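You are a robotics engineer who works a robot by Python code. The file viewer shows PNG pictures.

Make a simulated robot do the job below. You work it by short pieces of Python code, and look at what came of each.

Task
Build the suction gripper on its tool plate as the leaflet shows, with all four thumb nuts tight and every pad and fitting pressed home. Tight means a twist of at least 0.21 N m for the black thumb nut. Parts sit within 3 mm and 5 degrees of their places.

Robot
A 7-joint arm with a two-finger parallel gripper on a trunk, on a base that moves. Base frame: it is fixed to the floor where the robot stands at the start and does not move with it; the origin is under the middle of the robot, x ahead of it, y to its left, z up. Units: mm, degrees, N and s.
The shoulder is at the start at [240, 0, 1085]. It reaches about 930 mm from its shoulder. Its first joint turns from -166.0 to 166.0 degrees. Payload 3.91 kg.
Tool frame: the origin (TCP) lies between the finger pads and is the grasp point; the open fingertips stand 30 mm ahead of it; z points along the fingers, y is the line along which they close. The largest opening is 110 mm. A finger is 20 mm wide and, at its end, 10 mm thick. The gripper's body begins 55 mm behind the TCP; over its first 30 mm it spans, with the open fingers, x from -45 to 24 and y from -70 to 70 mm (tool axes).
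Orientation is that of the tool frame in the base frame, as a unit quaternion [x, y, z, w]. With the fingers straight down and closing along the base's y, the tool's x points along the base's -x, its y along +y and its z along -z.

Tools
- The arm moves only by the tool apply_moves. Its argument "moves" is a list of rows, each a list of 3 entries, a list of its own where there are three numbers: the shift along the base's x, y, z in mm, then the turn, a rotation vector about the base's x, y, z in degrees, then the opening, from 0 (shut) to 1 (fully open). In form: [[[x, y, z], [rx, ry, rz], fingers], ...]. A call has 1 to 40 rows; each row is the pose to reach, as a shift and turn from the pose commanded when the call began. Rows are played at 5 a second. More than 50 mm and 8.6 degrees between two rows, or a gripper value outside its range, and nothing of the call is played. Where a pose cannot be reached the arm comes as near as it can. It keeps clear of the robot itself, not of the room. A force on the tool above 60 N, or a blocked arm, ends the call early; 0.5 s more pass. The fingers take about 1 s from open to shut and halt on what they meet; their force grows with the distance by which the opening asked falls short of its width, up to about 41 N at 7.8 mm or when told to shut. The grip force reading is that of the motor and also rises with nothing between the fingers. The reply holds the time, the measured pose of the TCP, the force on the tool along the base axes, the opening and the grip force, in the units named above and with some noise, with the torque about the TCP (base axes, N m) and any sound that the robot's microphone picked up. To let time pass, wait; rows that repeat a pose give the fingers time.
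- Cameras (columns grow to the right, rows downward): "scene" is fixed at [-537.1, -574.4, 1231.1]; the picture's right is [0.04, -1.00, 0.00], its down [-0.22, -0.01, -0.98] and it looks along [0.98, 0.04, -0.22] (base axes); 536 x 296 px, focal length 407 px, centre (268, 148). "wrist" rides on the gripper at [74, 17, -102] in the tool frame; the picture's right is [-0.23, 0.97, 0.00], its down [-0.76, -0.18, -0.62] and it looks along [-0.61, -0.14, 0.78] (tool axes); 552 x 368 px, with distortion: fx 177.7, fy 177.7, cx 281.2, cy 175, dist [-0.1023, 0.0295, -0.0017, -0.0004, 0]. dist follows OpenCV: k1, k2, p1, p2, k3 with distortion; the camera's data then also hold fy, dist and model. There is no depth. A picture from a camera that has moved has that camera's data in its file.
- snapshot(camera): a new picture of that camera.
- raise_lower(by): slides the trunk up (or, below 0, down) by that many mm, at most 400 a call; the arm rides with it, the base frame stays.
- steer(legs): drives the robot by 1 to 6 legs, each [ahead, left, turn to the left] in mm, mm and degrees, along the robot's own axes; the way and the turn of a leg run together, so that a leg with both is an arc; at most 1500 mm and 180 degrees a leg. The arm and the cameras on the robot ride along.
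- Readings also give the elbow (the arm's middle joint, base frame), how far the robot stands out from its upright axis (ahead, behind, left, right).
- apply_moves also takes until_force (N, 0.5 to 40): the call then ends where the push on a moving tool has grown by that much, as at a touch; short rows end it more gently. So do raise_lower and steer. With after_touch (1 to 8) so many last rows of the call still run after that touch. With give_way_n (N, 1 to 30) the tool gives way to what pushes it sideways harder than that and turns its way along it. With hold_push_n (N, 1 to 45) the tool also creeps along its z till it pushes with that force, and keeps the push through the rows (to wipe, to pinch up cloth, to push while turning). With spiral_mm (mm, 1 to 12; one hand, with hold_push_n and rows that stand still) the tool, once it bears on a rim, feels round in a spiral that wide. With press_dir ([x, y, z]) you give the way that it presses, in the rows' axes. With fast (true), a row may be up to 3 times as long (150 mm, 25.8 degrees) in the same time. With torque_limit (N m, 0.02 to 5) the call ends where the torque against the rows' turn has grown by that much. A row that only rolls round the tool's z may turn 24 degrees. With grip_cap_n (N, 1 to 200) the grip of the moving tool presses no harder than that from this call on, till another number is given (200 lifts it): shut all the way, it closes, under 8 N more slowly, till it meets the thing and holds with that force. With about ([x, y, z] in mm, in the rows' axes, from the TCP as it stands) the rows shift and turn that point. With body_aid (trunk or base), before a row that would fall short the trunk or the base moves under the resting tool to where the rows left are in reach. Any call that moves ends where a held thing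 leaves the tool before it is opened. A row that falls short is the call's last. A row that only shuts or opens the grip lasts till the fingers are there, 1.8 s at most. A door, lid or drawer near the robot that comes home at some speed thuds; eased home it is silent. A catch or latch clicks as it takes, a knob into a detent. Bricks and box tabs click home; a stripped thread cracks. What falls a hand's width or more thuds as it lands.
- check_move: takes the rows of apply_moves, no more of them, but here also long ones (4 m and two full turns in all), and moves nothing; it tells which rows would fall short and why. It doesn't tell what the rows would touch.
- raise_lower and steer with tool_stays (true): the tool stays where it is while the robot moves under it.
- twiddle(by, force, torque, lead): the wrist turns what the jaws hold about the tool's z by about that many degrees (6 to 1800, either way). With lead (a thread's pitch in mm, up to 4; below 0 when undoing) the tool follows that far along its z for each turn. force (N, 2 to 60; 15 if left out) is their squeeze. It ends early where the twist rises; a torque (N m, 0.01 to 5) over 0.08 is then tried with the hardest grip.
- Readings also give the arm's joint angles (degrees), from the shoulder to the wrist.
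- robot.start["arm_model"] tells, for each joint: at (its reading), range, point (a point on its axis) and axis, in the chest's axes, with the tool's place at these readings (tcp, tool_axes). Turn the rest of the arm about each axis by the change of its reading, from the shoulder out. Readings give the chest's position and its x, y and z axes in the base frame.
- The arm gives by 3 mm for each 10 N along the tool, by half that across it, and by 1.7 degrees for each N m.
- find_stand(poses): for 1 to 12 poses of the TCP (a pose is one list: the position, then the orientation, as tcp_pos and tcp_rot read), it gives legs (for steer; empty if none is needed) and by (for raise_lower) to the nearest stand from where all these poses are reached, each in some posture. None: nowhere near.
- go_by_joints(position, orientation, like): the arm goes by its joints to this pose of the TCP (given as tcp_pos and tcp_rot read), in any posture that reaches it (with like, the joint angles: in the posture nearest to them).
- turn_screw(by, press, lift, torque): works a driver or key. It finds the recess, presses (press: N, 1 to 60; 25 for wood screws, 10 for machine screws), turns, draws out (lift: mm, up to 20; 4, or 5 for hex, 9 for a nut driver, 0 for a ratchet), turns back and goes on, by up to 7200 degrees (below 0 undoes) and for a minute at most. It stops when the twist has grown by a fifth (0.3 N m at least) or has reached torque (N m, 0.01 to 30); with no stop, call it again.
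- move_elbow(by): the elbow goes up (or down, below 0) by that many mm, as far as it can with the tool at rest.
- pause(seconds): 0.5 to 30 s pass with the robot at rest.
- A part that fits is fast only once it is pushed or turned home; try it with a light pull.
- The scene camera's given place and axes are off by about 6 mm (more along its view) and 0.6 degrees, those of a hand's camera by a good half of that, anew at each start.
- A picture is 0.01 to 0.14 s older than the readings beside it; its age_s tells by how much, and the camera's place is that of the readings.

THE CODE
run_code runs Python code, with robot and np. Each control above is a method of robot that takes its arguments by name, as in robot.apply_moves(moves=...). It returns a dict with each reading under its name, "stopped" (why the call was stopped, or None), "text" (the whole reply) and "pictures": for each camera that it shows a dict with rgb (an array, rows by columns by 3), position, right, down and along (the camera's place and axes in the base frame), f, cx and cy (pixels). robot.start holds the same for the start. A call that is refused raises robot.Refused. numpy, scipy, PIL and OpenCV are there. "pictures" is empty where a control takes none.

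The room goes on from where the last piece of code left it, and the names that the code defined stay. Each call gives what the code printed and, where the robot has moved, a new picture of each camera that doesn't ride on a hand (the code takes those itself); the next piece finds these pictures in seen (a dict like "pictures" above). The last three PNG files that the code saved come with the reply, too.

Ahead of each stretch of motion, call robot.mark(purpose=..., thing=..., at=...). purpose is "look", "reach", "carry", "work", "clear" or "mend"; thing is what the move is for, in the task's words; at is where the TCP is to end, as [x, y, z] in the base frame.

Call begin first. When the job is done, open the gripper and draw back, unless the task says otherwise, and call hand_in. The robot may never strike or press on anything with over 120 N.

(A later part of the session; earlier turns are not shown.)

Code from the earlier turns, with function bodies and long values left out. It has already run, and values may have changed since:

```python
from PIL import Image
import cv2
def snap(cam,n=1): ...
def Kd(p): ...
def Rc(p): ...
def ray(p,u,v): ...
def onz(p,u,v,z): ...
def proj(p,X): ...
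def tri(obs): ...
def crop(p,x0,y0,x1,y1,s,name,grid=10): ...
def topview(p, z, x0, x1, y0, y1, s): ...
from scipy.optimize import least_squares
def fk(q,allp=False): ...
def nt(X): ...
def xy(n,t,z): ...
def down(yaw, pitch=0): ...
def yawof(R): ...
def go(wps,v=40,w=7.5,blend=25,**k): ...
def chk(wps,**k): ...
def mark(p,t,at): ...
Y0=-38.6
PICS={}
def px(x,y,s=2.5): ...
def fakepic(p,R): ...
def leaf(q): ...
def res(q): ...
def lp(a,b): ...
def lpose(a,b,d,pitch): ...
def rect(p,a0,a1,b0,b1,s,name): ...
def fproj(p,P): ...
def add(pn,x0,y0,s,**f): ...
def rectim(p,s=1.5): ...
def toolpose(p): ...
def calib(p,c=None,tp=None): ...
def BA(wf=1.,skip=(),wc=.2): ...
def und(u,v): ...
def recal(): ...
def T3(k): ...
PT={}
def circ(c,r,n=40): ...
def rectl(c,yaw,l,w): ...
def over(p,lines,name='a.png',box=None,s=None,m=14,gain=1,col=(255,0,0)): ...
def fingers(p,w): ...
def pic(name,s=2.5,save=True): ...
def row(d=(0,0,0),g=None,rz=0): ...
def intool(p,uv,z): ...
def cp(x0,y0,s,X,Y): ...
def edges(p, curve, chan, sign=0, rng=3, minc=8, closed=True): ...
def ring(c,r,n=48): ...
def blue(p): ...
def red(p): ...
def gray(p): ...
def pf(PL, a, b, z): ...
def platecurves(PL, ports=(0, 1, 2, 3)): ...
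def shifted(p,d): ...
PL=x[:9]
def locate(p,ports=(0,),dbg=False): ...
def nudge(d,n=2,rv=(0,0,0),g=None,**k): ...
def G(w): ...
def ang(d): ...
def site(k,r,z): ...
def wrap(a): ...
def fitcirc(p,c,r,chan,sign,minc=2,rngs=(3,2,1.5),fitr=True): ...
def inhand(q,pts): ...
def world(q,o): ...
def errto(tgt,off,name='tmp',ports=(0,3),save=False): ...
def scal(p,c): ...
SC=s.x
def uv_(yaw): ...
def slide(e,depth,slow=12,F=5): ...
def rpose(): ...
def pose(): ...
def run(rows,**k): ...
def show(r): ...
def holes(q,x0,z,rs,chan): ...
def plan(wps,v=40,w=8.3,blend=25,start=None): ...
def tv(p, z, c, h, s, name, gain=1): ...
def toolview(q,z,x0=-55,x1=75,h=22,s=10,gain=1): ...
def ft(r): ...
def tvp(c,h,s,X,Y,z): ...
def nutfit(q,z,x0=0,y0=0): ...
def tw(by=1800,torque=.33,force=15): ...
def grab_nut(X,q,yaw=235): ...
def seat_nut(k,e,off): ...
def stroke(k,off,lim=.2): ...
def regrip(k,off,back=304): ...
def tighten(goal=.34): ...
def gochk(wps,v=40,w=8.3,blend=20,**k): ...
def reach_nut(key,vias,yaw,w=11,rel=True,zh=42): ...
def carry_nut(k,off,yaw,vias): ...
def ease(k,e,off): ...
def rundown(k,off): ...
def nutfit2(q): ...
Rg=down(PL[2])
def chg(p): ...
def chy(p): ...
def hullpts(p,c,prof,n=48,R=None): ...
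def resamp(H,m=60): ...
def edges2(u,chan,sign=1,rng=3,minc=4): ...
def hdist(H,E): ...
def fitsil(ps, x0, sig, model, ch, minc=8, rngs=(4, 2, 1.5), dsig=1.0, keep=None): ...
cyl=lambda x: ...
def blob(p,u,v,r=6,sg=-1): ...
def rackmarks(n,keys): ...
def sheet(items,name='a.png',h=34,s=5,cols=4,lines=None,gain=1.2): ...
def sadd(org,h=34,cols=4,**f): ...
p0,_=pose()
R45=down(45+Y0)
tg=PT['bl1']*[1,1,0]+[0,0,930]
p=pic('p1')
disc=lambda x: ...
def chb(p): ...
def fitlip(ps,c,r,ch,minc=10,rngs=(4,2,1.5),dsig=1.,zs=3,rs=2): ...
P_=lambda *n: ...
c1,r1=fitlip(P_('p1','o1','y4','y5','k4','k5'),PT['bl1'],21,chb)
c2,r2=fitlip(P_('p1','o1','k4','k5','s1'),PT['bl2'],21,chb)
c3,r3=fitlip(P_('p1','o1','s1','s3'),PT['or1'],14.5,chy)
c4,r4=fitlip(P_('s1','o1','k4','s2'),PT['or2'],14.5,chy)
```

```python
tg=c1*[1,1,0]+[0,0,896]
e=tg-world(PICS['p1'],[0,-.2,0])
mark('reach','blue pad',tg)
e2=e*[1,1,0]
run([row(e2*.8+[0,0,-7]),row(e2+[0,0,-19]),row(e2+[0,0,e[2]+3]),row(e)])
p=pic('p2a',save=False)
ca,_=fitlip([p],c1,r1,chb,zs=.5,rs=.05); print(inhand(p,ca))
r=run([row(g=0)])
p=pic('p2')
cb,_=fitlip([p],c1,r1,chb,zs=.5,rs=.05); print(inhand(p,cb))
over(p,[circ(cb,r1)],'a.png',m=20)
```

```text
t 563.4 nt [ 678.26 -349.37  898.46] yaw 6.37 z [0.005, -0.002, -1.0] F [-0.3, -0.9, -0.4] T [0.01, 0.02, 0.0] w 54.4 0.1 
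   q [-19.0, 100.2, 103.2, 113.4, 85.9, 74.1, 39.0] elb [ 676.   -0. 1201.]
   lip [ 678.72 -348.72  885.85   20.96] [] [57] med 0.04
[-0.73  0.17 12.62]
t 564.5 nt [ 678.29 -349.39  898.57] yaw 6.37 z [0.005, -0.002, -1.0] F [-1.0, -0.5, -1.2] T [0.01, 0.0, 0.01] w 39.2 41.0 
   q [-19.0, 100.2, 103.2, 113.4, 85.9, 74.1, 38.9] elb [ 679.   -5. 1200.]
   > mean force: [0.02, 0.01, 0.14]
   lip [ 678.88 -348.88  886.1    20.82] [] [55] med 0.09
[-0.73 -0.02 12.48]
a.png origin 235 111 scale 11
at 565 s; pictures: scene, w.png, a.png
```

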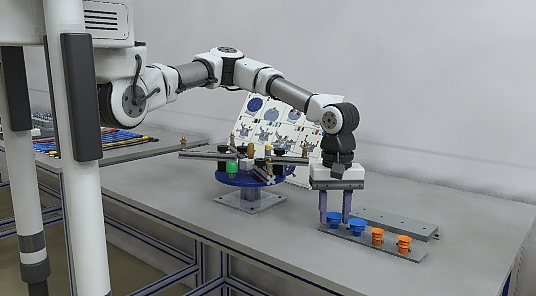

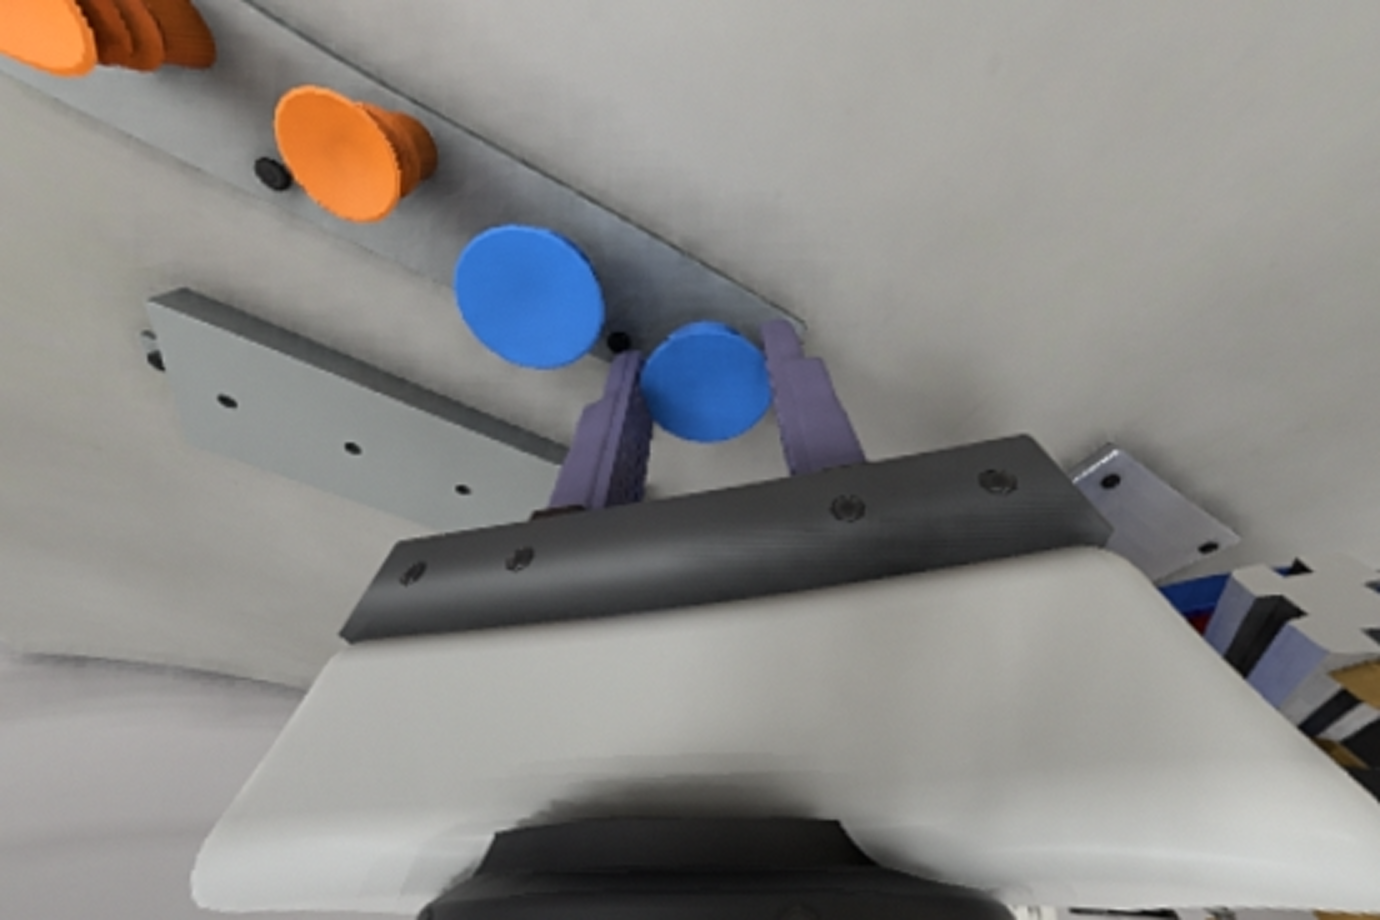

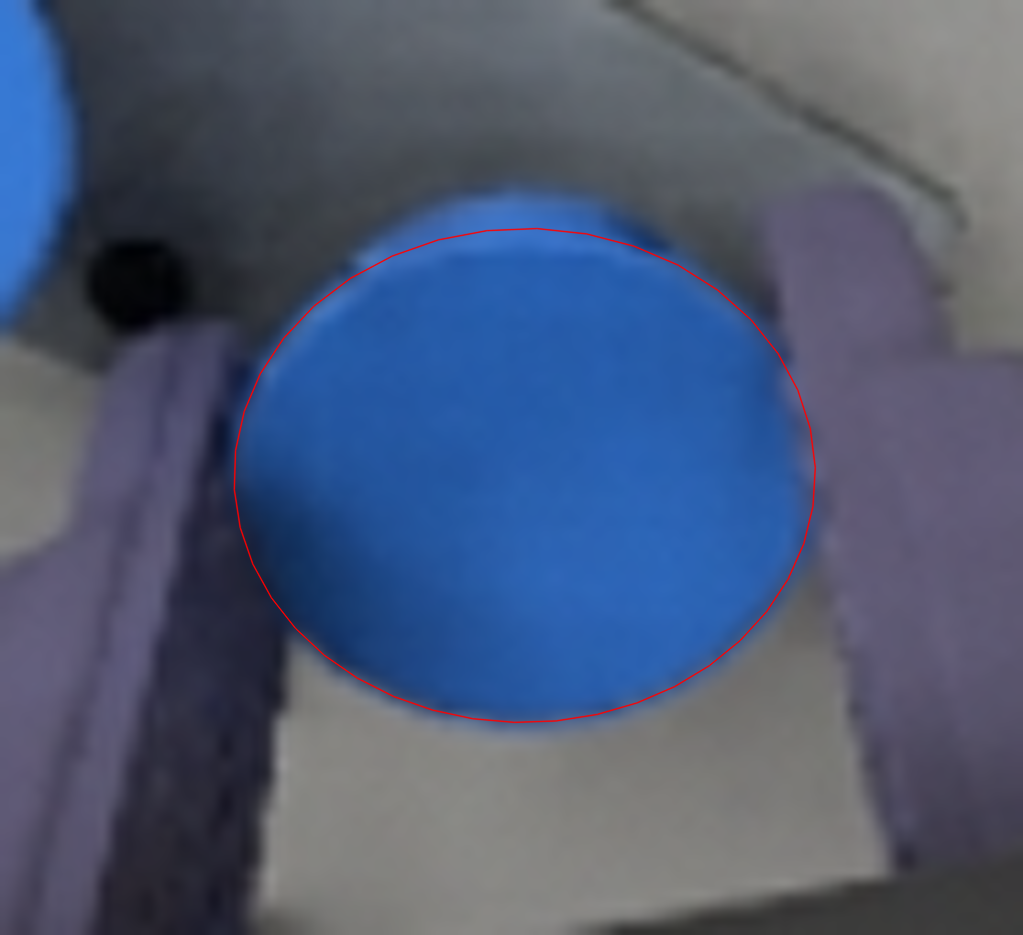

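```python
mark('carry','blue pad',PT['dNL']+[0,0,44])
r=run([row([0,0,2]),row([0,0,8]),row([0,0,20]),row([0,0,36]),row([0,0,48])])
p=pic('p3')
lip1=inhand(PICS['p2'],cb)
over(p,[circ(world(p,lip1),r1),circ(cb*[1,1,0]+[0,0,854],3)],'a.png',m=20)
def scrop(X,name='b.png',h=24,s=16,lines=()):
    S=scal(robot.snapshot(camera='scene')['pictures']['scene'],SC); u=proj(S,X)[0]; x0,y0=int(u[0])-h,int(u[1])-h
    im=cv2.resize(S['rgb'][y0:y0+2*h,x0:x0+2*h],None,fx=s,fy=s,interpolation=cv2.INTER_CUBIC).copy()
    for l in lines:
        q=(proj(S,np.array(l))-[x0,y0]+.5)*s-.5; cv2.polylines(im,[(q*16).round().astype(np.int32)],False,(255,0,0),1,cv2.LINE_AA,4)
    Image.fromarray(im).save(name)
scrop(world(p,lip1+[0,0,16]),lines=[circ(world(p,lip1),r1),circ(world(p,lip1+[0,0,32]),9)])
```

```text
t 566.0 nt [ 677.62 -349.59  945.71] yaw 6.40 z [0.004, -0.0, -1.0] F [0.2, -0.7, -0.1] T [-0.02, 0.02, 0.02] w 39.2 40.1 
   q [-20.2, 103.7, 98.1, 113.8, 80.7, 77.4, 40.1] elb [ 672.    7. 1224.]
a.png origin 235 96 scale 10
at 566 s; pictures: scene, w.png, a.png, b.png
```

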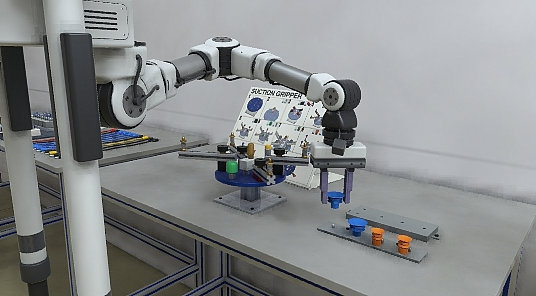

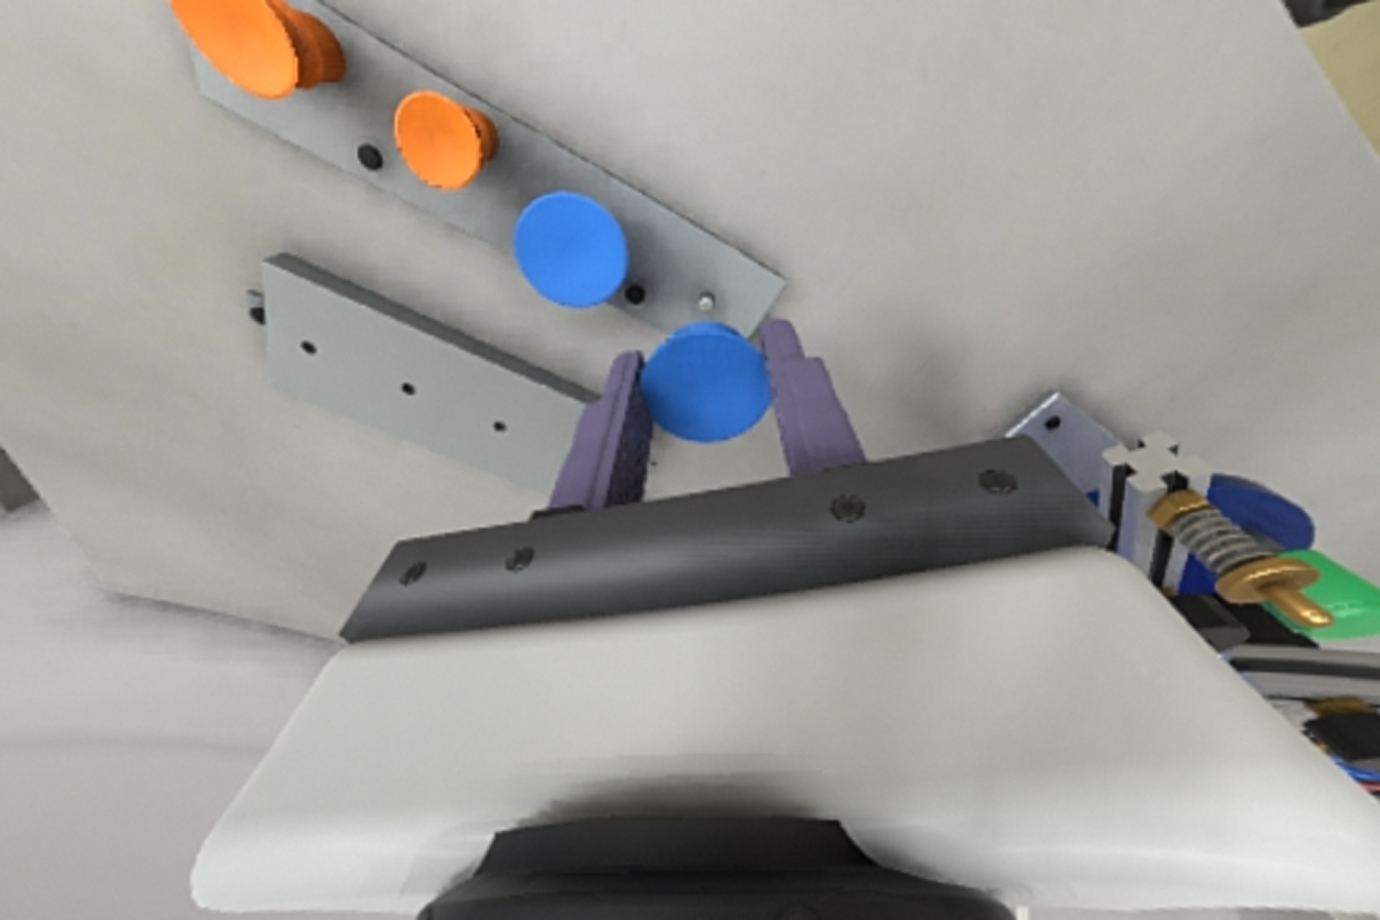

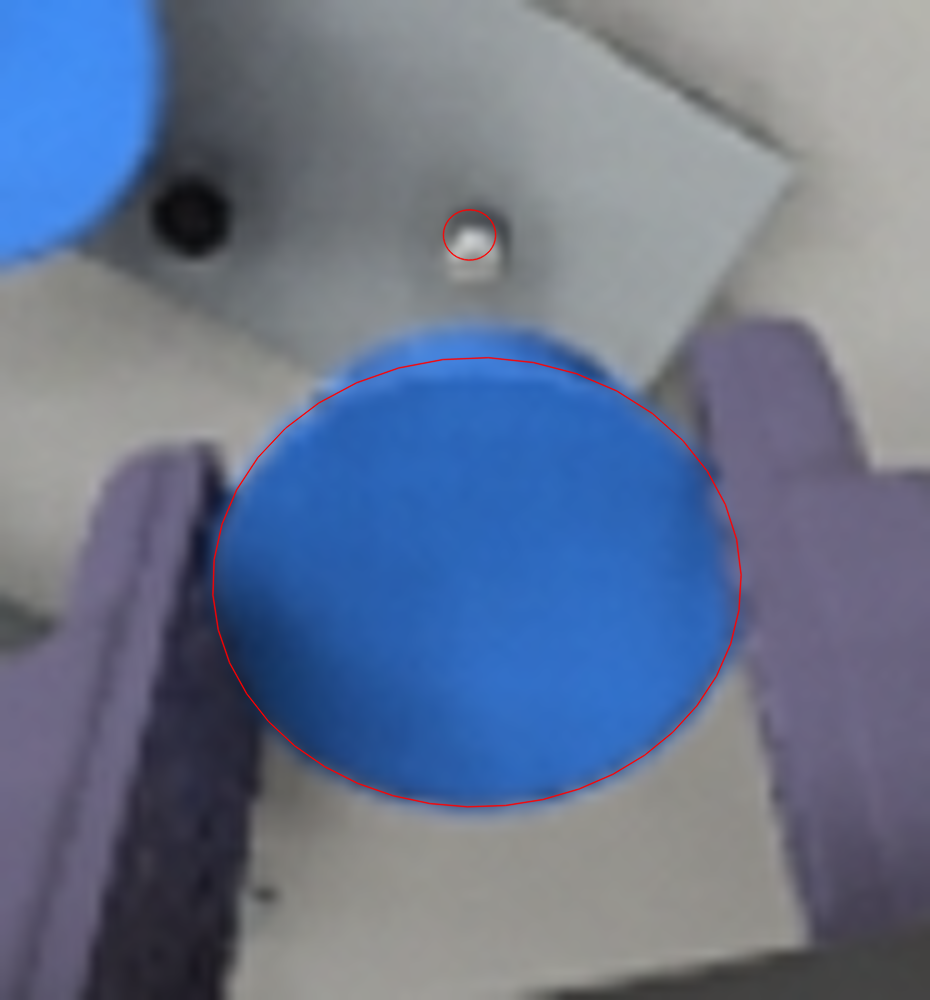

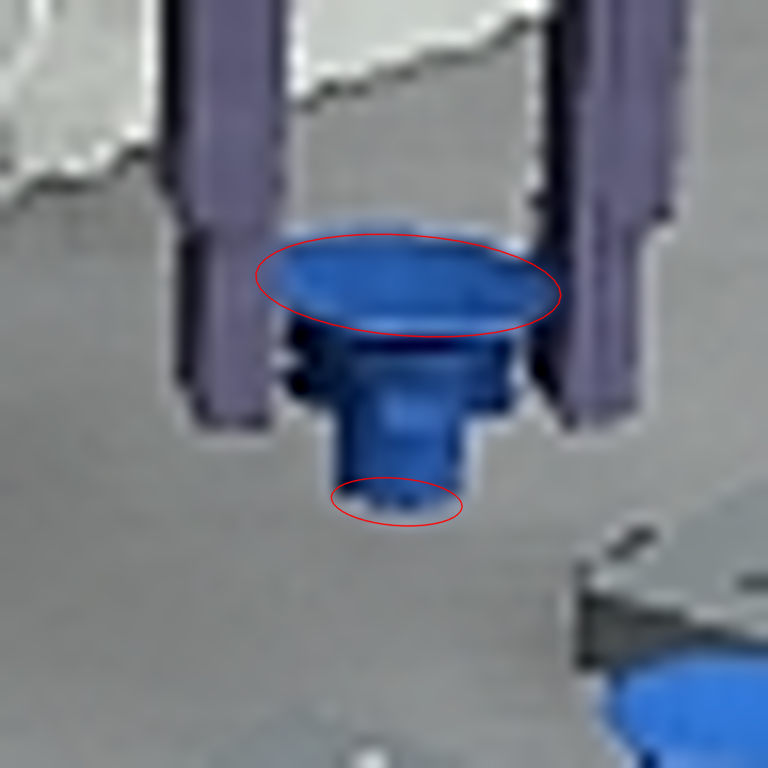

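```python
def regis(p,refs,rngs=(3,2,1.5)):
    # refs: (centre,r,chan) circles known in the world; returns the picture with its place corrected
    d=np.zeros(3)
    for rng in rngs:
        E=[edges(shifted(p,d),ring(c,r,64),ch(p),1,rng,10) for c,r,ch in refs]
        s=least_squares(lambda d:np.concatenate([d*.3]+[np.sum((fproj(shifted(p,d),ring(c,r,64))-u)*n,1)[ok] for (c,r,ch),(u,n,ok) in zip(refs,E)]),d,loss='cauchy',f_scale=.25); d=s.x
    q=shifted(p,d); q['tcp']=p['tcp']+d; q['d']=d; print('   regis',nt(d).round(2),len(s.fun),'med %.2f'%np.median(abs(s.fun))); return q
refs=[(c2,r2,chb),(c3,r3,chy)]
q1=regis(PICS['p1'],refs); c1b,_=fitlip([q1],c1,r1,chb,zs=.1,rs=1)
for n in ('p2a','p2'):
    q2=regis(PICS[n],refs); print(n,inhand(q2,c1b),inhand(q2,c1b-[0,0,31.5]))
q3=regis(PICS['p3'],refs)
over(q3,[circ(c1b*[1,1,0]+[0,0,854],3),circ(c1b*[1,1,0]+[0,0,862],3)],'a.png',m=12)
```

```text
regis [ 0.   -0.01 -0.02] 129 med 0.06
   lip [ 678.53 -348.09  885.71   20.85] [] [64] med 0.05
   regis [ 0.36  0.95 -0.95] 129 med 0.13
p2a [-0.12  0.31 11.8 ] [ 0.02  0.39 43.3 ]
   regis [ 0.36  0.85 -0.96] 130 med 0.11
p2 [-0.19  0.43 11.9 ] [-0.05  0.53 43.4 ]
   regis [1.01 0.76 0.19] 129 med 0.06
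a.png origin 267 103 scale 14
at 566 s; pictures: a.png
```

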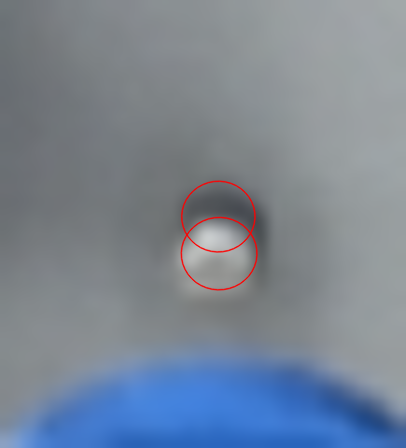

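```python
offp=np.array([-.3,.1,43.5])
tNL=site('NL',185,0)*[1,1,0]*.5+PT['tNL']*[.5,.5,1]; print(nt(tNL),nt(site('NL',185,0)))
tg=tNL+[0,0,26]-R45.apply(offp)
p0,_=pose()
gochk([(p0+[0,0,45],R45),(xy(672,-290,1070),R45),(xy(650,-130,1086),R45),(tg,R45)],v=42,blend=22)
q=locate(pic('p4'),ports=())
over(q,[circ(tNL,4),circ(tNL-[0,0,9.5],9),circ(world(q,lip1),r1)],'a.png',m=25)
```

```text
[ 591.63   73.93 1014.  ] [589.77  72.75 928.54]
t 569.5 nt [ 591.84   74.07 1083.73] yaw 6.51 z [-0.004, 0.006, -1.0] F [-0.1, -1.0, -0.4] T [0.03, 0.02, 0.0] w 39.2 41.4 
   q [-101.5, 101.3, 66.6, 136.4, 65.0, 97.6, 92.8] elb [ 308.  288. 1230.]
   locate [-0.92 -1.25  0.65] n 103 med 0.17
a.png origin 230 90 scale 9
at 569 s; pictures: scene, w.png, a.png
```

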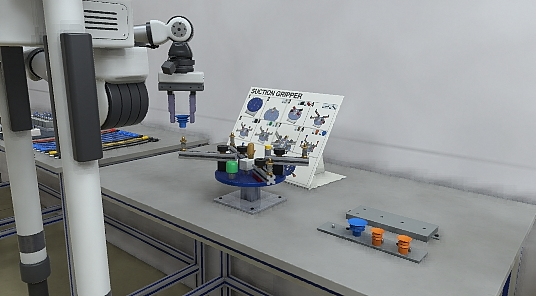

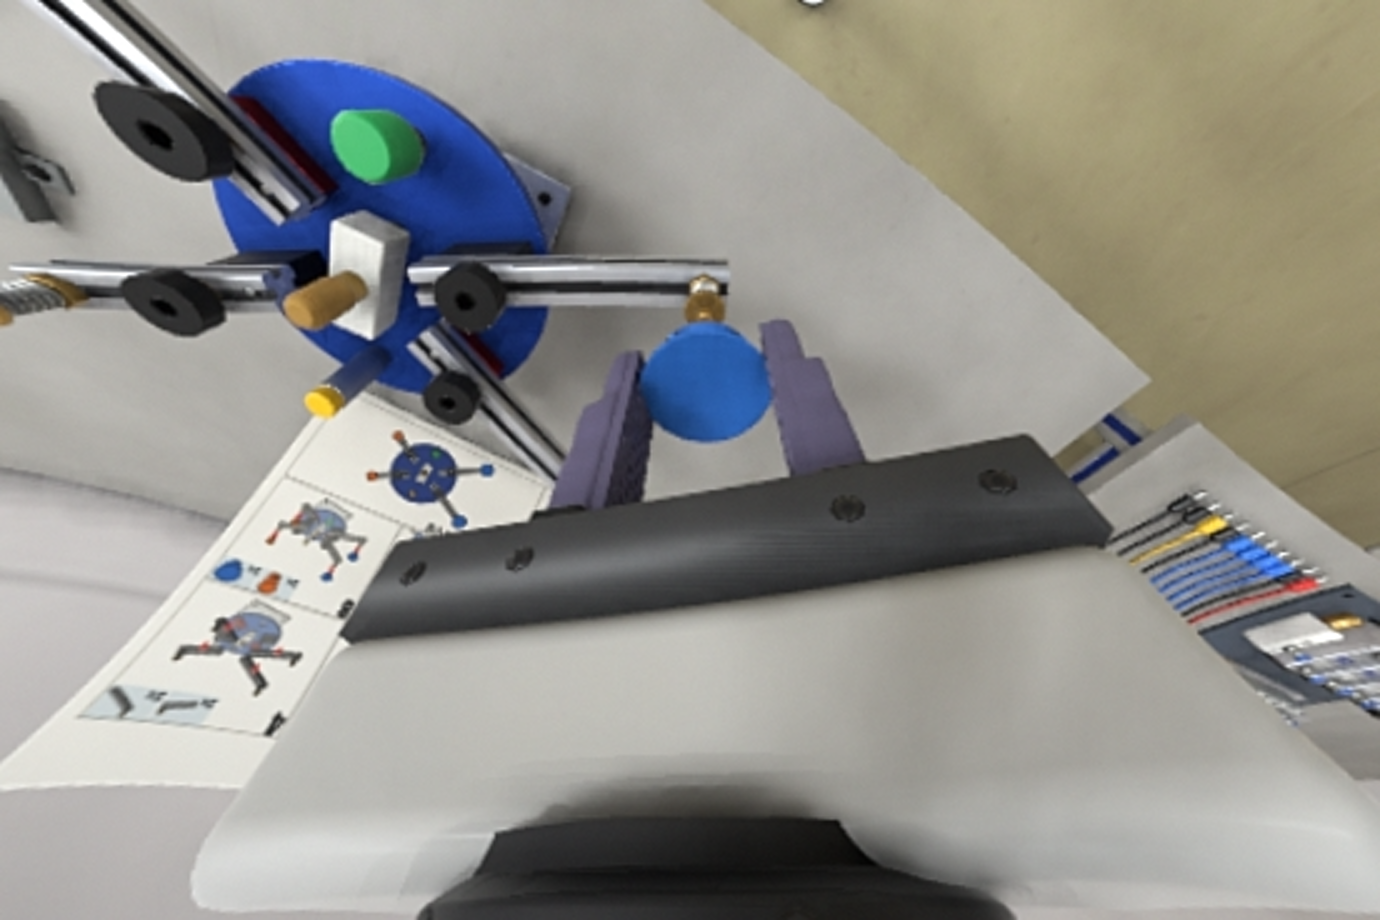

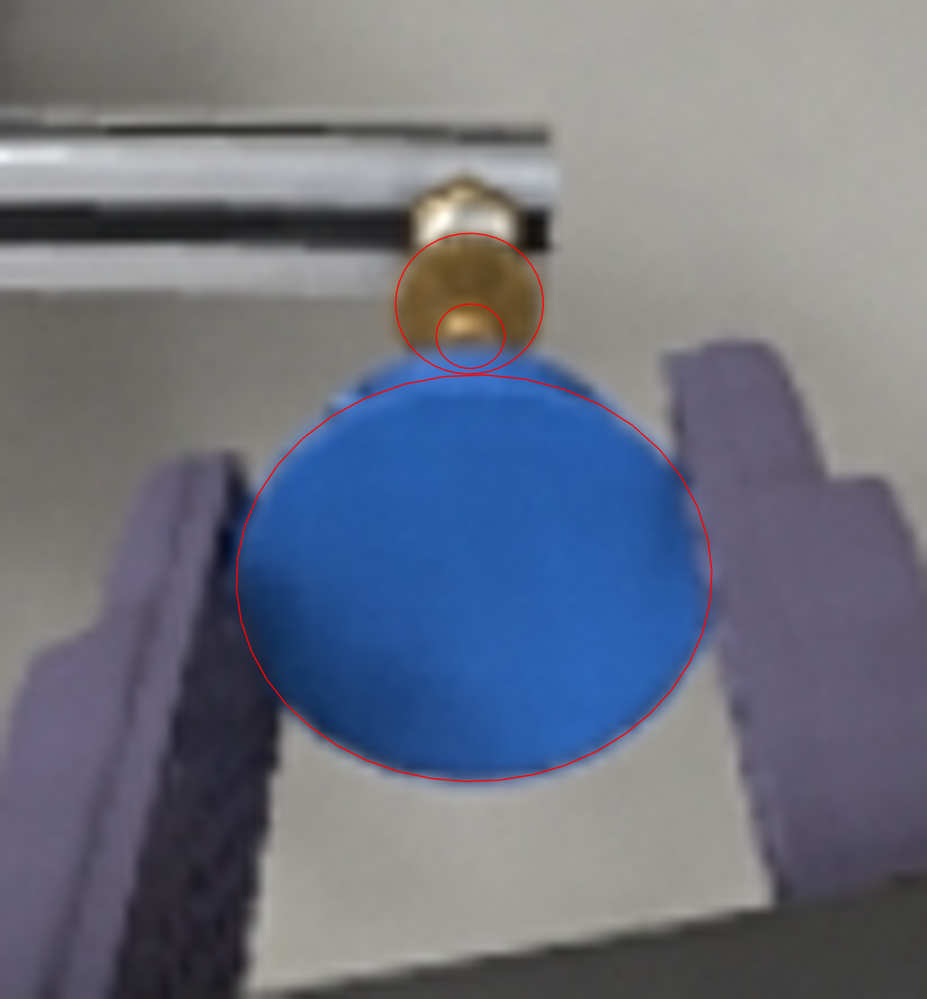

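```python
LOC={}
import io,contextlib
def L_(n):
    if n not in LOC:
        with contextlib.redirect_stdout(io.StringIO()) as f: LOC[n]=locate(PICS[n],ports=())
        print(n,f.getvalue().strip())
    return LOC[n]
dm=lambda x:(xy(x[0],x[1],0),[(x[2],x[3]),(x[2]-x[4],x[3])])
VIEWS={'NR':['k4','k5','k6','tmpFR','g4','g6'],'FR':['y4','y5','fr','nutFR','nutNR'],'FL':['y4','y5','n6','n7','k4'],'NL':['p4','nutNL']}
D0={'NR':PT['dNR'],'FR':PT['dFR'],'FL':PT['dFL'],'NL':tNL-[0,0,9.5]}
DS={}
for k,v in VIEWS.items():
    ps=[L_(n) for n in v]; print(k)
    DS[k]=fitsil(ps,list(nt(D0[k]))+[9,2],[3,3,3,.5,.5],dm,chy,minc=8,rngs=(4,2.5,1.5),dsig=.4)
    d=DS[k][:2]-nt(pf(PL,0,0,0))[:2]; print('   r %.1f ang %.2f'%(np.hypot(*d),np.degrees(np.arctan2(d[1],d[0]))-1.55))
def ln(n,X): return [circ(X,9),circ(X-[0,0,2],9),circ(X+[0,0,10],3)]
org=sheet([(L_(n),xy(*DS[k][:3])) for k,v in VIEWS.items() for n in v[:4]],lines=ln,h=30,s=5,cols=5)
```

```text
k4 locate [-1.77 -0.49 -1.01] n 93 med 0.09
k5 locate [-0.04 -0.43  0.92] n 90 med 0.09
k6 locate [ 0.15  0.64 -0.72] n 89 med 0.08
tmpFR locate [-0.28 -0.6   0.48] n 65 med 0.17
g4 locate [-0.92 -0.25  2.82] n 60 med 0.09
g6 locate [-0.71  0.2   1.39] n 61 med 0.09
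NR
   fit [ 619.11 -207.36  992.87    9.02    2.23] shifts [[0.2, 0.0, 0.2], [0.3, 0.3, 0.3], [-0.0, -0.5, -0.9], [0.5, -1.0, 0.3], [0.5, -0.2, 0.5]] [59, 57, 55, 48, 55, 55] med 0.18
   r 139.8 ang -120.40
y4 locate [-0.7  -1.19  0.19] n 61 med 0.06
y5 locate [-0.38 -0.29 -0.5 ] n 65 med 0.06
fr locate [-0.42 -0.4  -0.73] n 94 med 0.15
nutFR locate [-0.84 -0.4   0.04] n 90 med 0.10
nutNR locate [-0.54  0.1   0.25] n 82 med 0.06
FR
   fit [ 760.1  -206.04 1004.91    8.68    2.67] shifts [[-0.3, 0.1, -0.0], [-0.5, 1.2, 0.3], [0.3, -0.7, -0.3], [0.9, 0.5, -0.3]] [54, 54, 58, 60, 53] med 0.12
   r 141.7 ang -60.29
n6 locate [-0.29  0.65  0.54] n 99 med 0.12
n7 locate [-0.77 -0.18  0.07] n 104 med 0.13
FL
   fit [779.13  81.6  988.39   8.94   2.71] shifts [[0.2, -0.1, 0.3], [-0.5, 0.3, -4.8], [-0.5, -0.0, -3.2], [0.0, 0.0, 0.0]] [50, 36, 51, 51, 0] med 0.12
   r 190.5 ang 59.38
p4 locate [-0.92 -1.25  0.65] n 103 med 0.17
nutNL locate [-1.51 -0.53  0.74] n 89 med 0.07
NL
   fit [ 591.86   73.81 1004.96    8.45    1.75] shifts [[-0.1, 0.3, -0.0]] [50, 59] med 0.13
   r 184.8 ang 119.27
at 569 s; pictures: a.png
```

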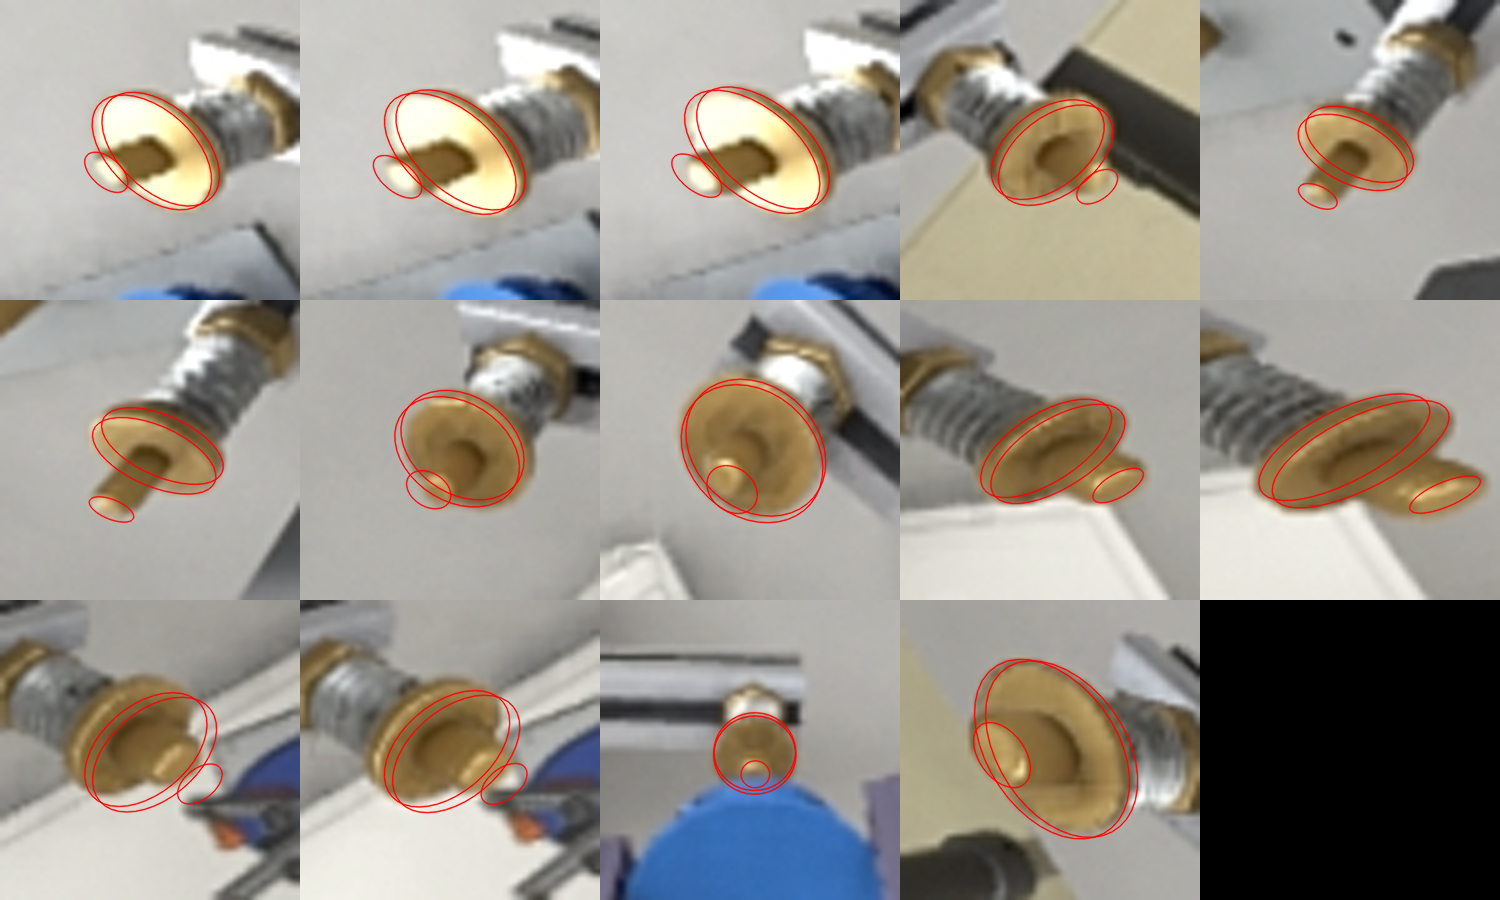

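```python
tNL=xy(591.9,73.75,1014.5)
q=L_('p4'); e=tNL-world(q,offp); print(nt(e))
e2=e*[1,1,0]
r=run([row(e2*.7+[0,0,-6]),row(e2+[0,0,-15]),row(e2+[0,0,e[2]+5]),row(e2+[0,0,e[2]+3])])
e,q=errto(tNL,offp,'p5',ports=(),save=True)
over(q,[circ(tNL-[0,0,9.5],9),circ(tNL-[0,0,35],8),circ(world(q,lip1),r1)],'a.png',m=25)
```

```text
[  1.16   0.54 -26.38]
t 570.9 nt [ 592.62   74.47 1059.8 ] yaw 6.48 z [-0.005, 0.006, -1.0] F [-0.1, 0.1, -0.1] T [0.02, 0.0, 0.01] w 39.2 41.1 
   q [-101.6, 99.7, 70.1, 137.8, 68.6, 96.1, 92.6] elb [ 310.  289. 1218.]
   locate [-0.54 -0.12  1.13] n 99 med 0.20
   err [-0.   -0.96 -2.93]
a.png origin 230 89 scale 8
at 571 s; pictures: scene, w.png, a.png
```

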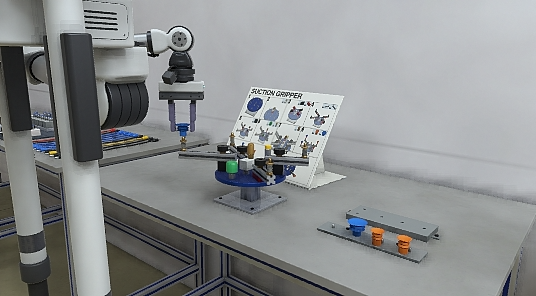

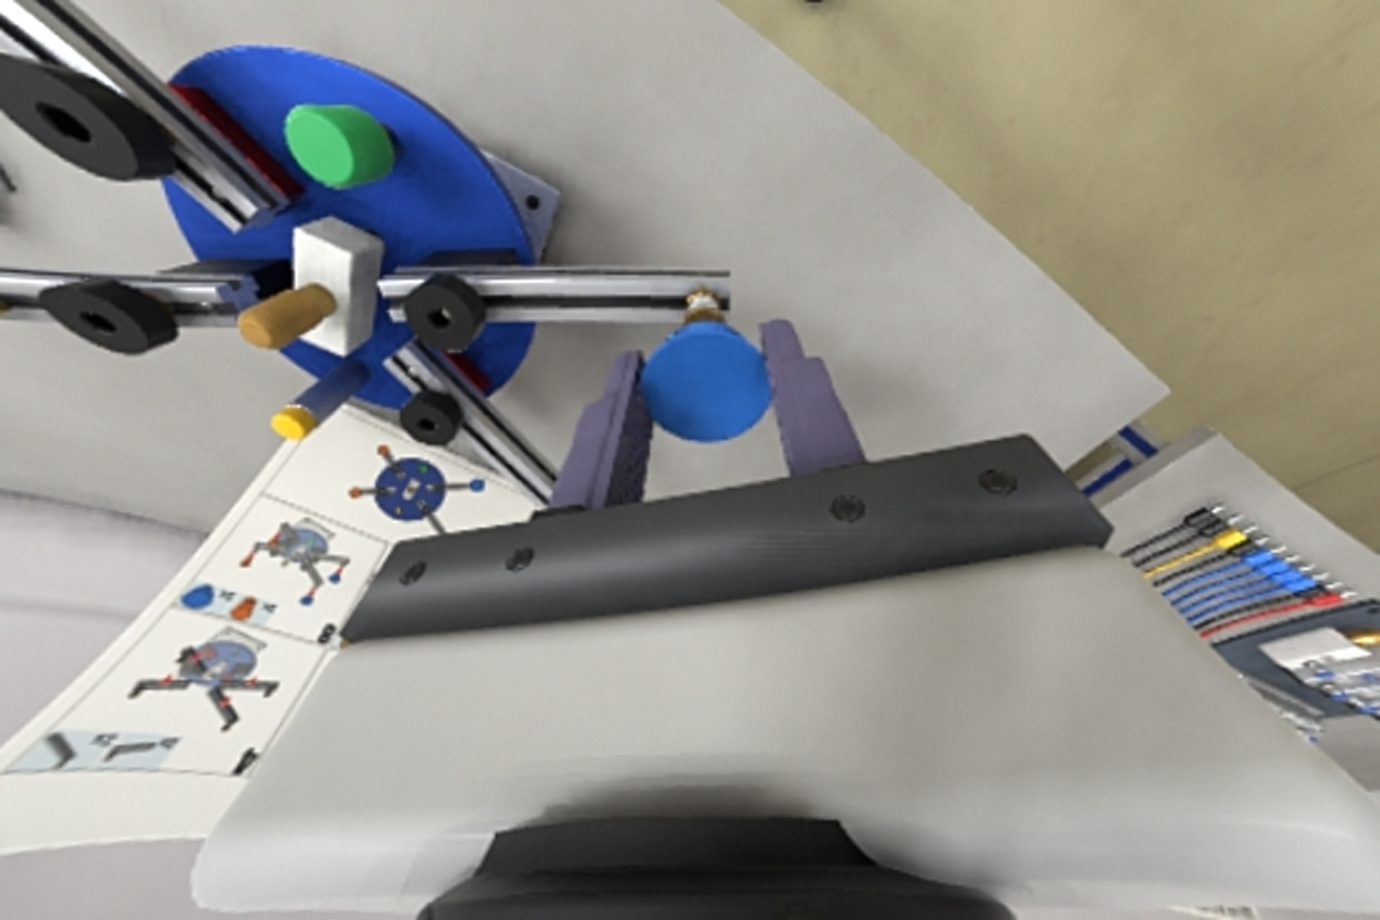

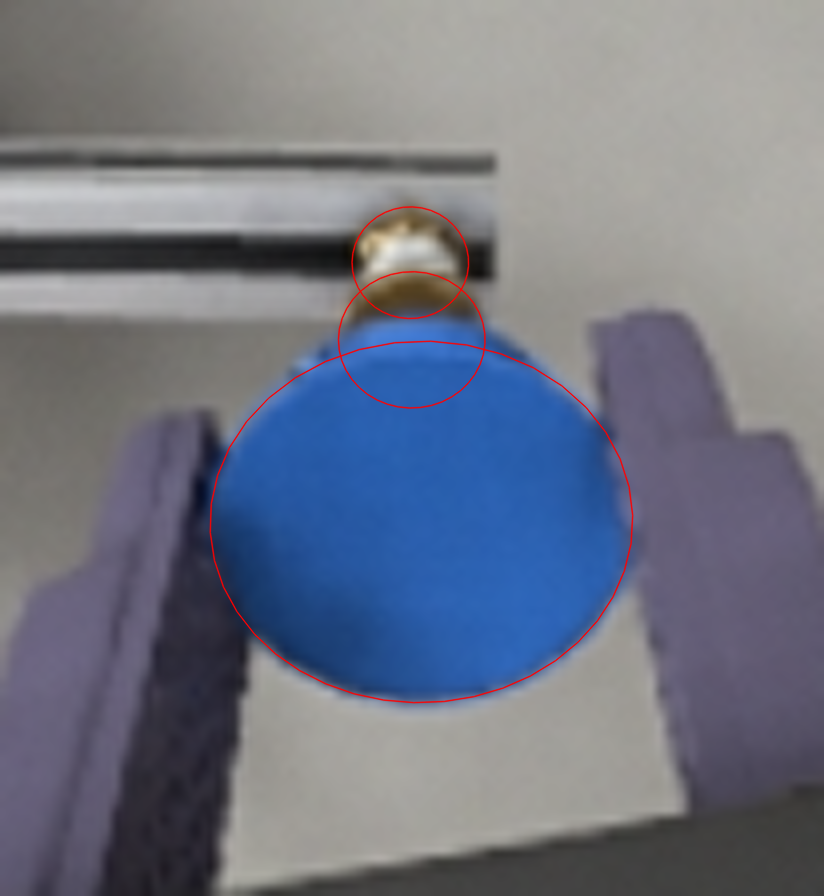

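```python
mark('work','blue pad',tNL+[0,0,34])
e=xy(0,-.85,0)
r=run([row(e+[0,0,-z]) for z in (.5,2,3.5,5,7,9,11,13,15)],until_force=3.5); ft(r)
e,q=errto(tNL,offp,'p6',ports=(),save=False)
over(q,[circ(tNL-[0,0,9.5],9),circ(tNL-[0,0,35],8),circ(world(q,lip1),r1)],'a.png',m=25)
scrop(tNL+[0,0,5],lines=[circ(world(q,lip1),r1),circ(tNL-[0,0,9.5],9)])
```

```text
t 573.3 nt [ 592.71   74.56 1047.92] yaw 6.46 z [0.001, 0.004, -1.0] F [-0.8, 1.1, 0.3] T [-0.03, -0.13, -0.01] w 39.2 41.0 
   q [-101.7, 98.9, 71.8, 138.9, 70.6, 95.2, 92.2] elb [ 306.  289. 1211.]
   > heard: snap
   > stopped in row 9: the force on the tool changed by as much as was asked; the commanded pose now lies on the row's line, as far along as the tool got
   tool F [ 0.67  1.18 -0.29] T [0.044, -0.126, 0.01]
   locate [-1.36 -1.26  0.57] n 98 med 0.21
   err [0.49 0.03 9.5 ]
a.png origin 230 94 scale 9
at 573 s; pictures: scene, a.png, b.png
```

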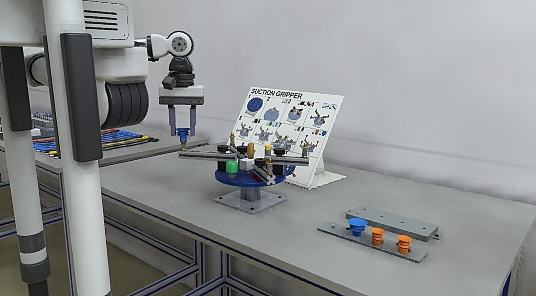

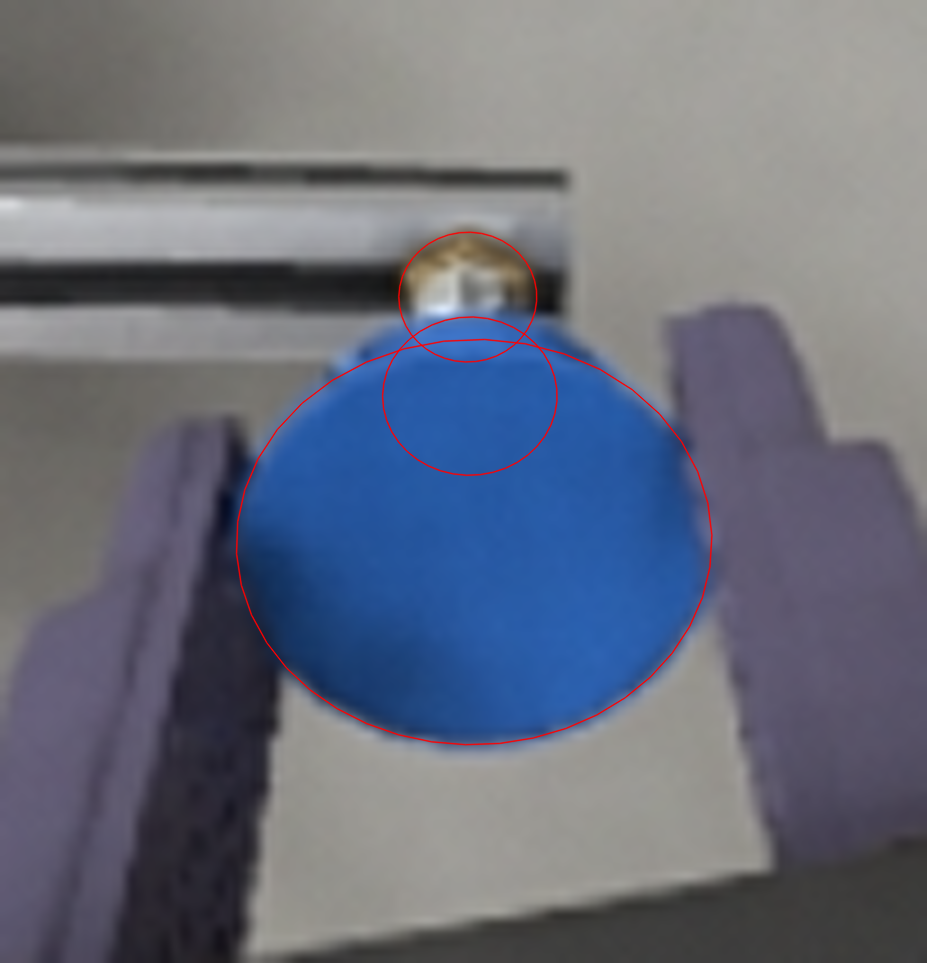

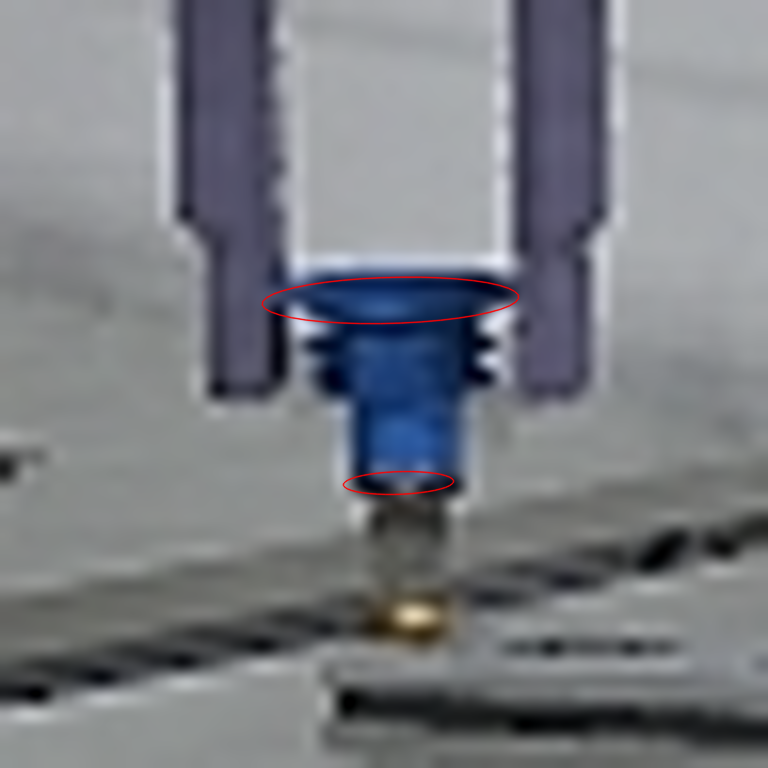

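```python
r=run([row([0,0,-z]) for z in (1.5,3,4.5,6)],until_force=8); ft(r)
e,q=errto(tNL,offp,'p7',ports=(),save=False)
```

```text
t 574.5 nt [ 592.69   74.64 1047.88] yaw 6.46 z [0.0, 0.003, -1.0] F [-0.1, 0.7, 0.5] T [-0.08, -0.14, -0.01] w 39.2 40.8 
   q [-101.7, 98.8, 71.8, 138.8, 70.5, 95.3, 92.2] elb [ 306.  289. 1211.]
   > stopped in row 3: the force on the tool changed by as much as was asked; the commanded pose now lies on the row's line, as far along as the tool got
   tool F [ 0.02  0.71 -0.5 ] T [0.095, -0.13, 0.01]
   locate [-1.35 -1.24  0.65] n 97 med 0.22
   err [ 0.51 -0.05  9.47]
at 574 s; pictures: scene
```

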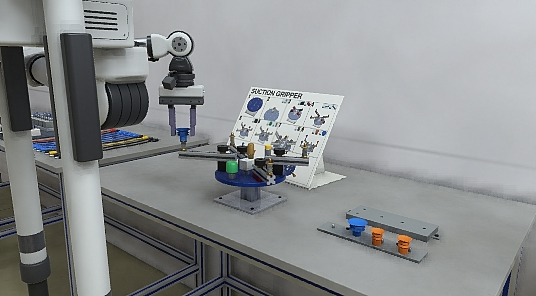

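```python
p0,_=pose()
mark('clear','blue pad',p0+[0,0,35])
run([row(g=G(54))])
R30=down(28+Y0)
tg=c2*[1,1,0]+[0,0,930]
mark('reach','blue pad',tg)
gochk([(p0+[0,0,22],R45),(p0+[0,0,40],R45),(xy(645,-110,1078),down(38+Y0)),(xy(674,-310,1058),R30),(tg+[0,0,50],R30),(tg,R30)],v=42,blend=16)
p=pic('p8')
refs=[(c3,r3,chy),(c4,r4,chy)]
q1=regis(p,refs); c2b,rr=fitlip([q1],c2,r2,chb,zs=.1,rs=1); print(inhand(q1,c2b))
over(q1,[circ(c2b,rr),circ(c3,r3)],'a.png',m=20)
```

```text
t 575.2 nt [ 592.69   74.63 1047.87] yaw 6.46 z [-0.0, 0.003, -1.0] F [0.2, -0.1, 0.5] T [-0.02, -0.02, 0.02] w 54.2 0.1 
   q [-101.7, 98.8, 71.8, 138.8, 70.5, 95.3, 92.2] elb [ 306.  289. 1211.]
   > mean force: [-0.34, 0.12, 0.11]
t 579.0 nt [ 677.06 -407.5   929.57] yaw -10.38 z [0.0, 0.005, -1.0] F [0.0, -0.3, 0.3] T [-0.01, 0.0, 0.0] w 54.2 0.1 
   q [-10.8, 99.6, 98.8, 105.3, 82.8, 79.3, 55.5] elb [ 682.  -54. 1202.]
   regis [1.73 0.48 0.78] 123 med 0.17
   lip [ 680.31 -405.36  885.61   20.95] [] [64] med 0.05
[-2.15  0.54 44.75]
a.png origin 191 76 scale 9
at 579 s; pictures: scene, w.png, a.png
```

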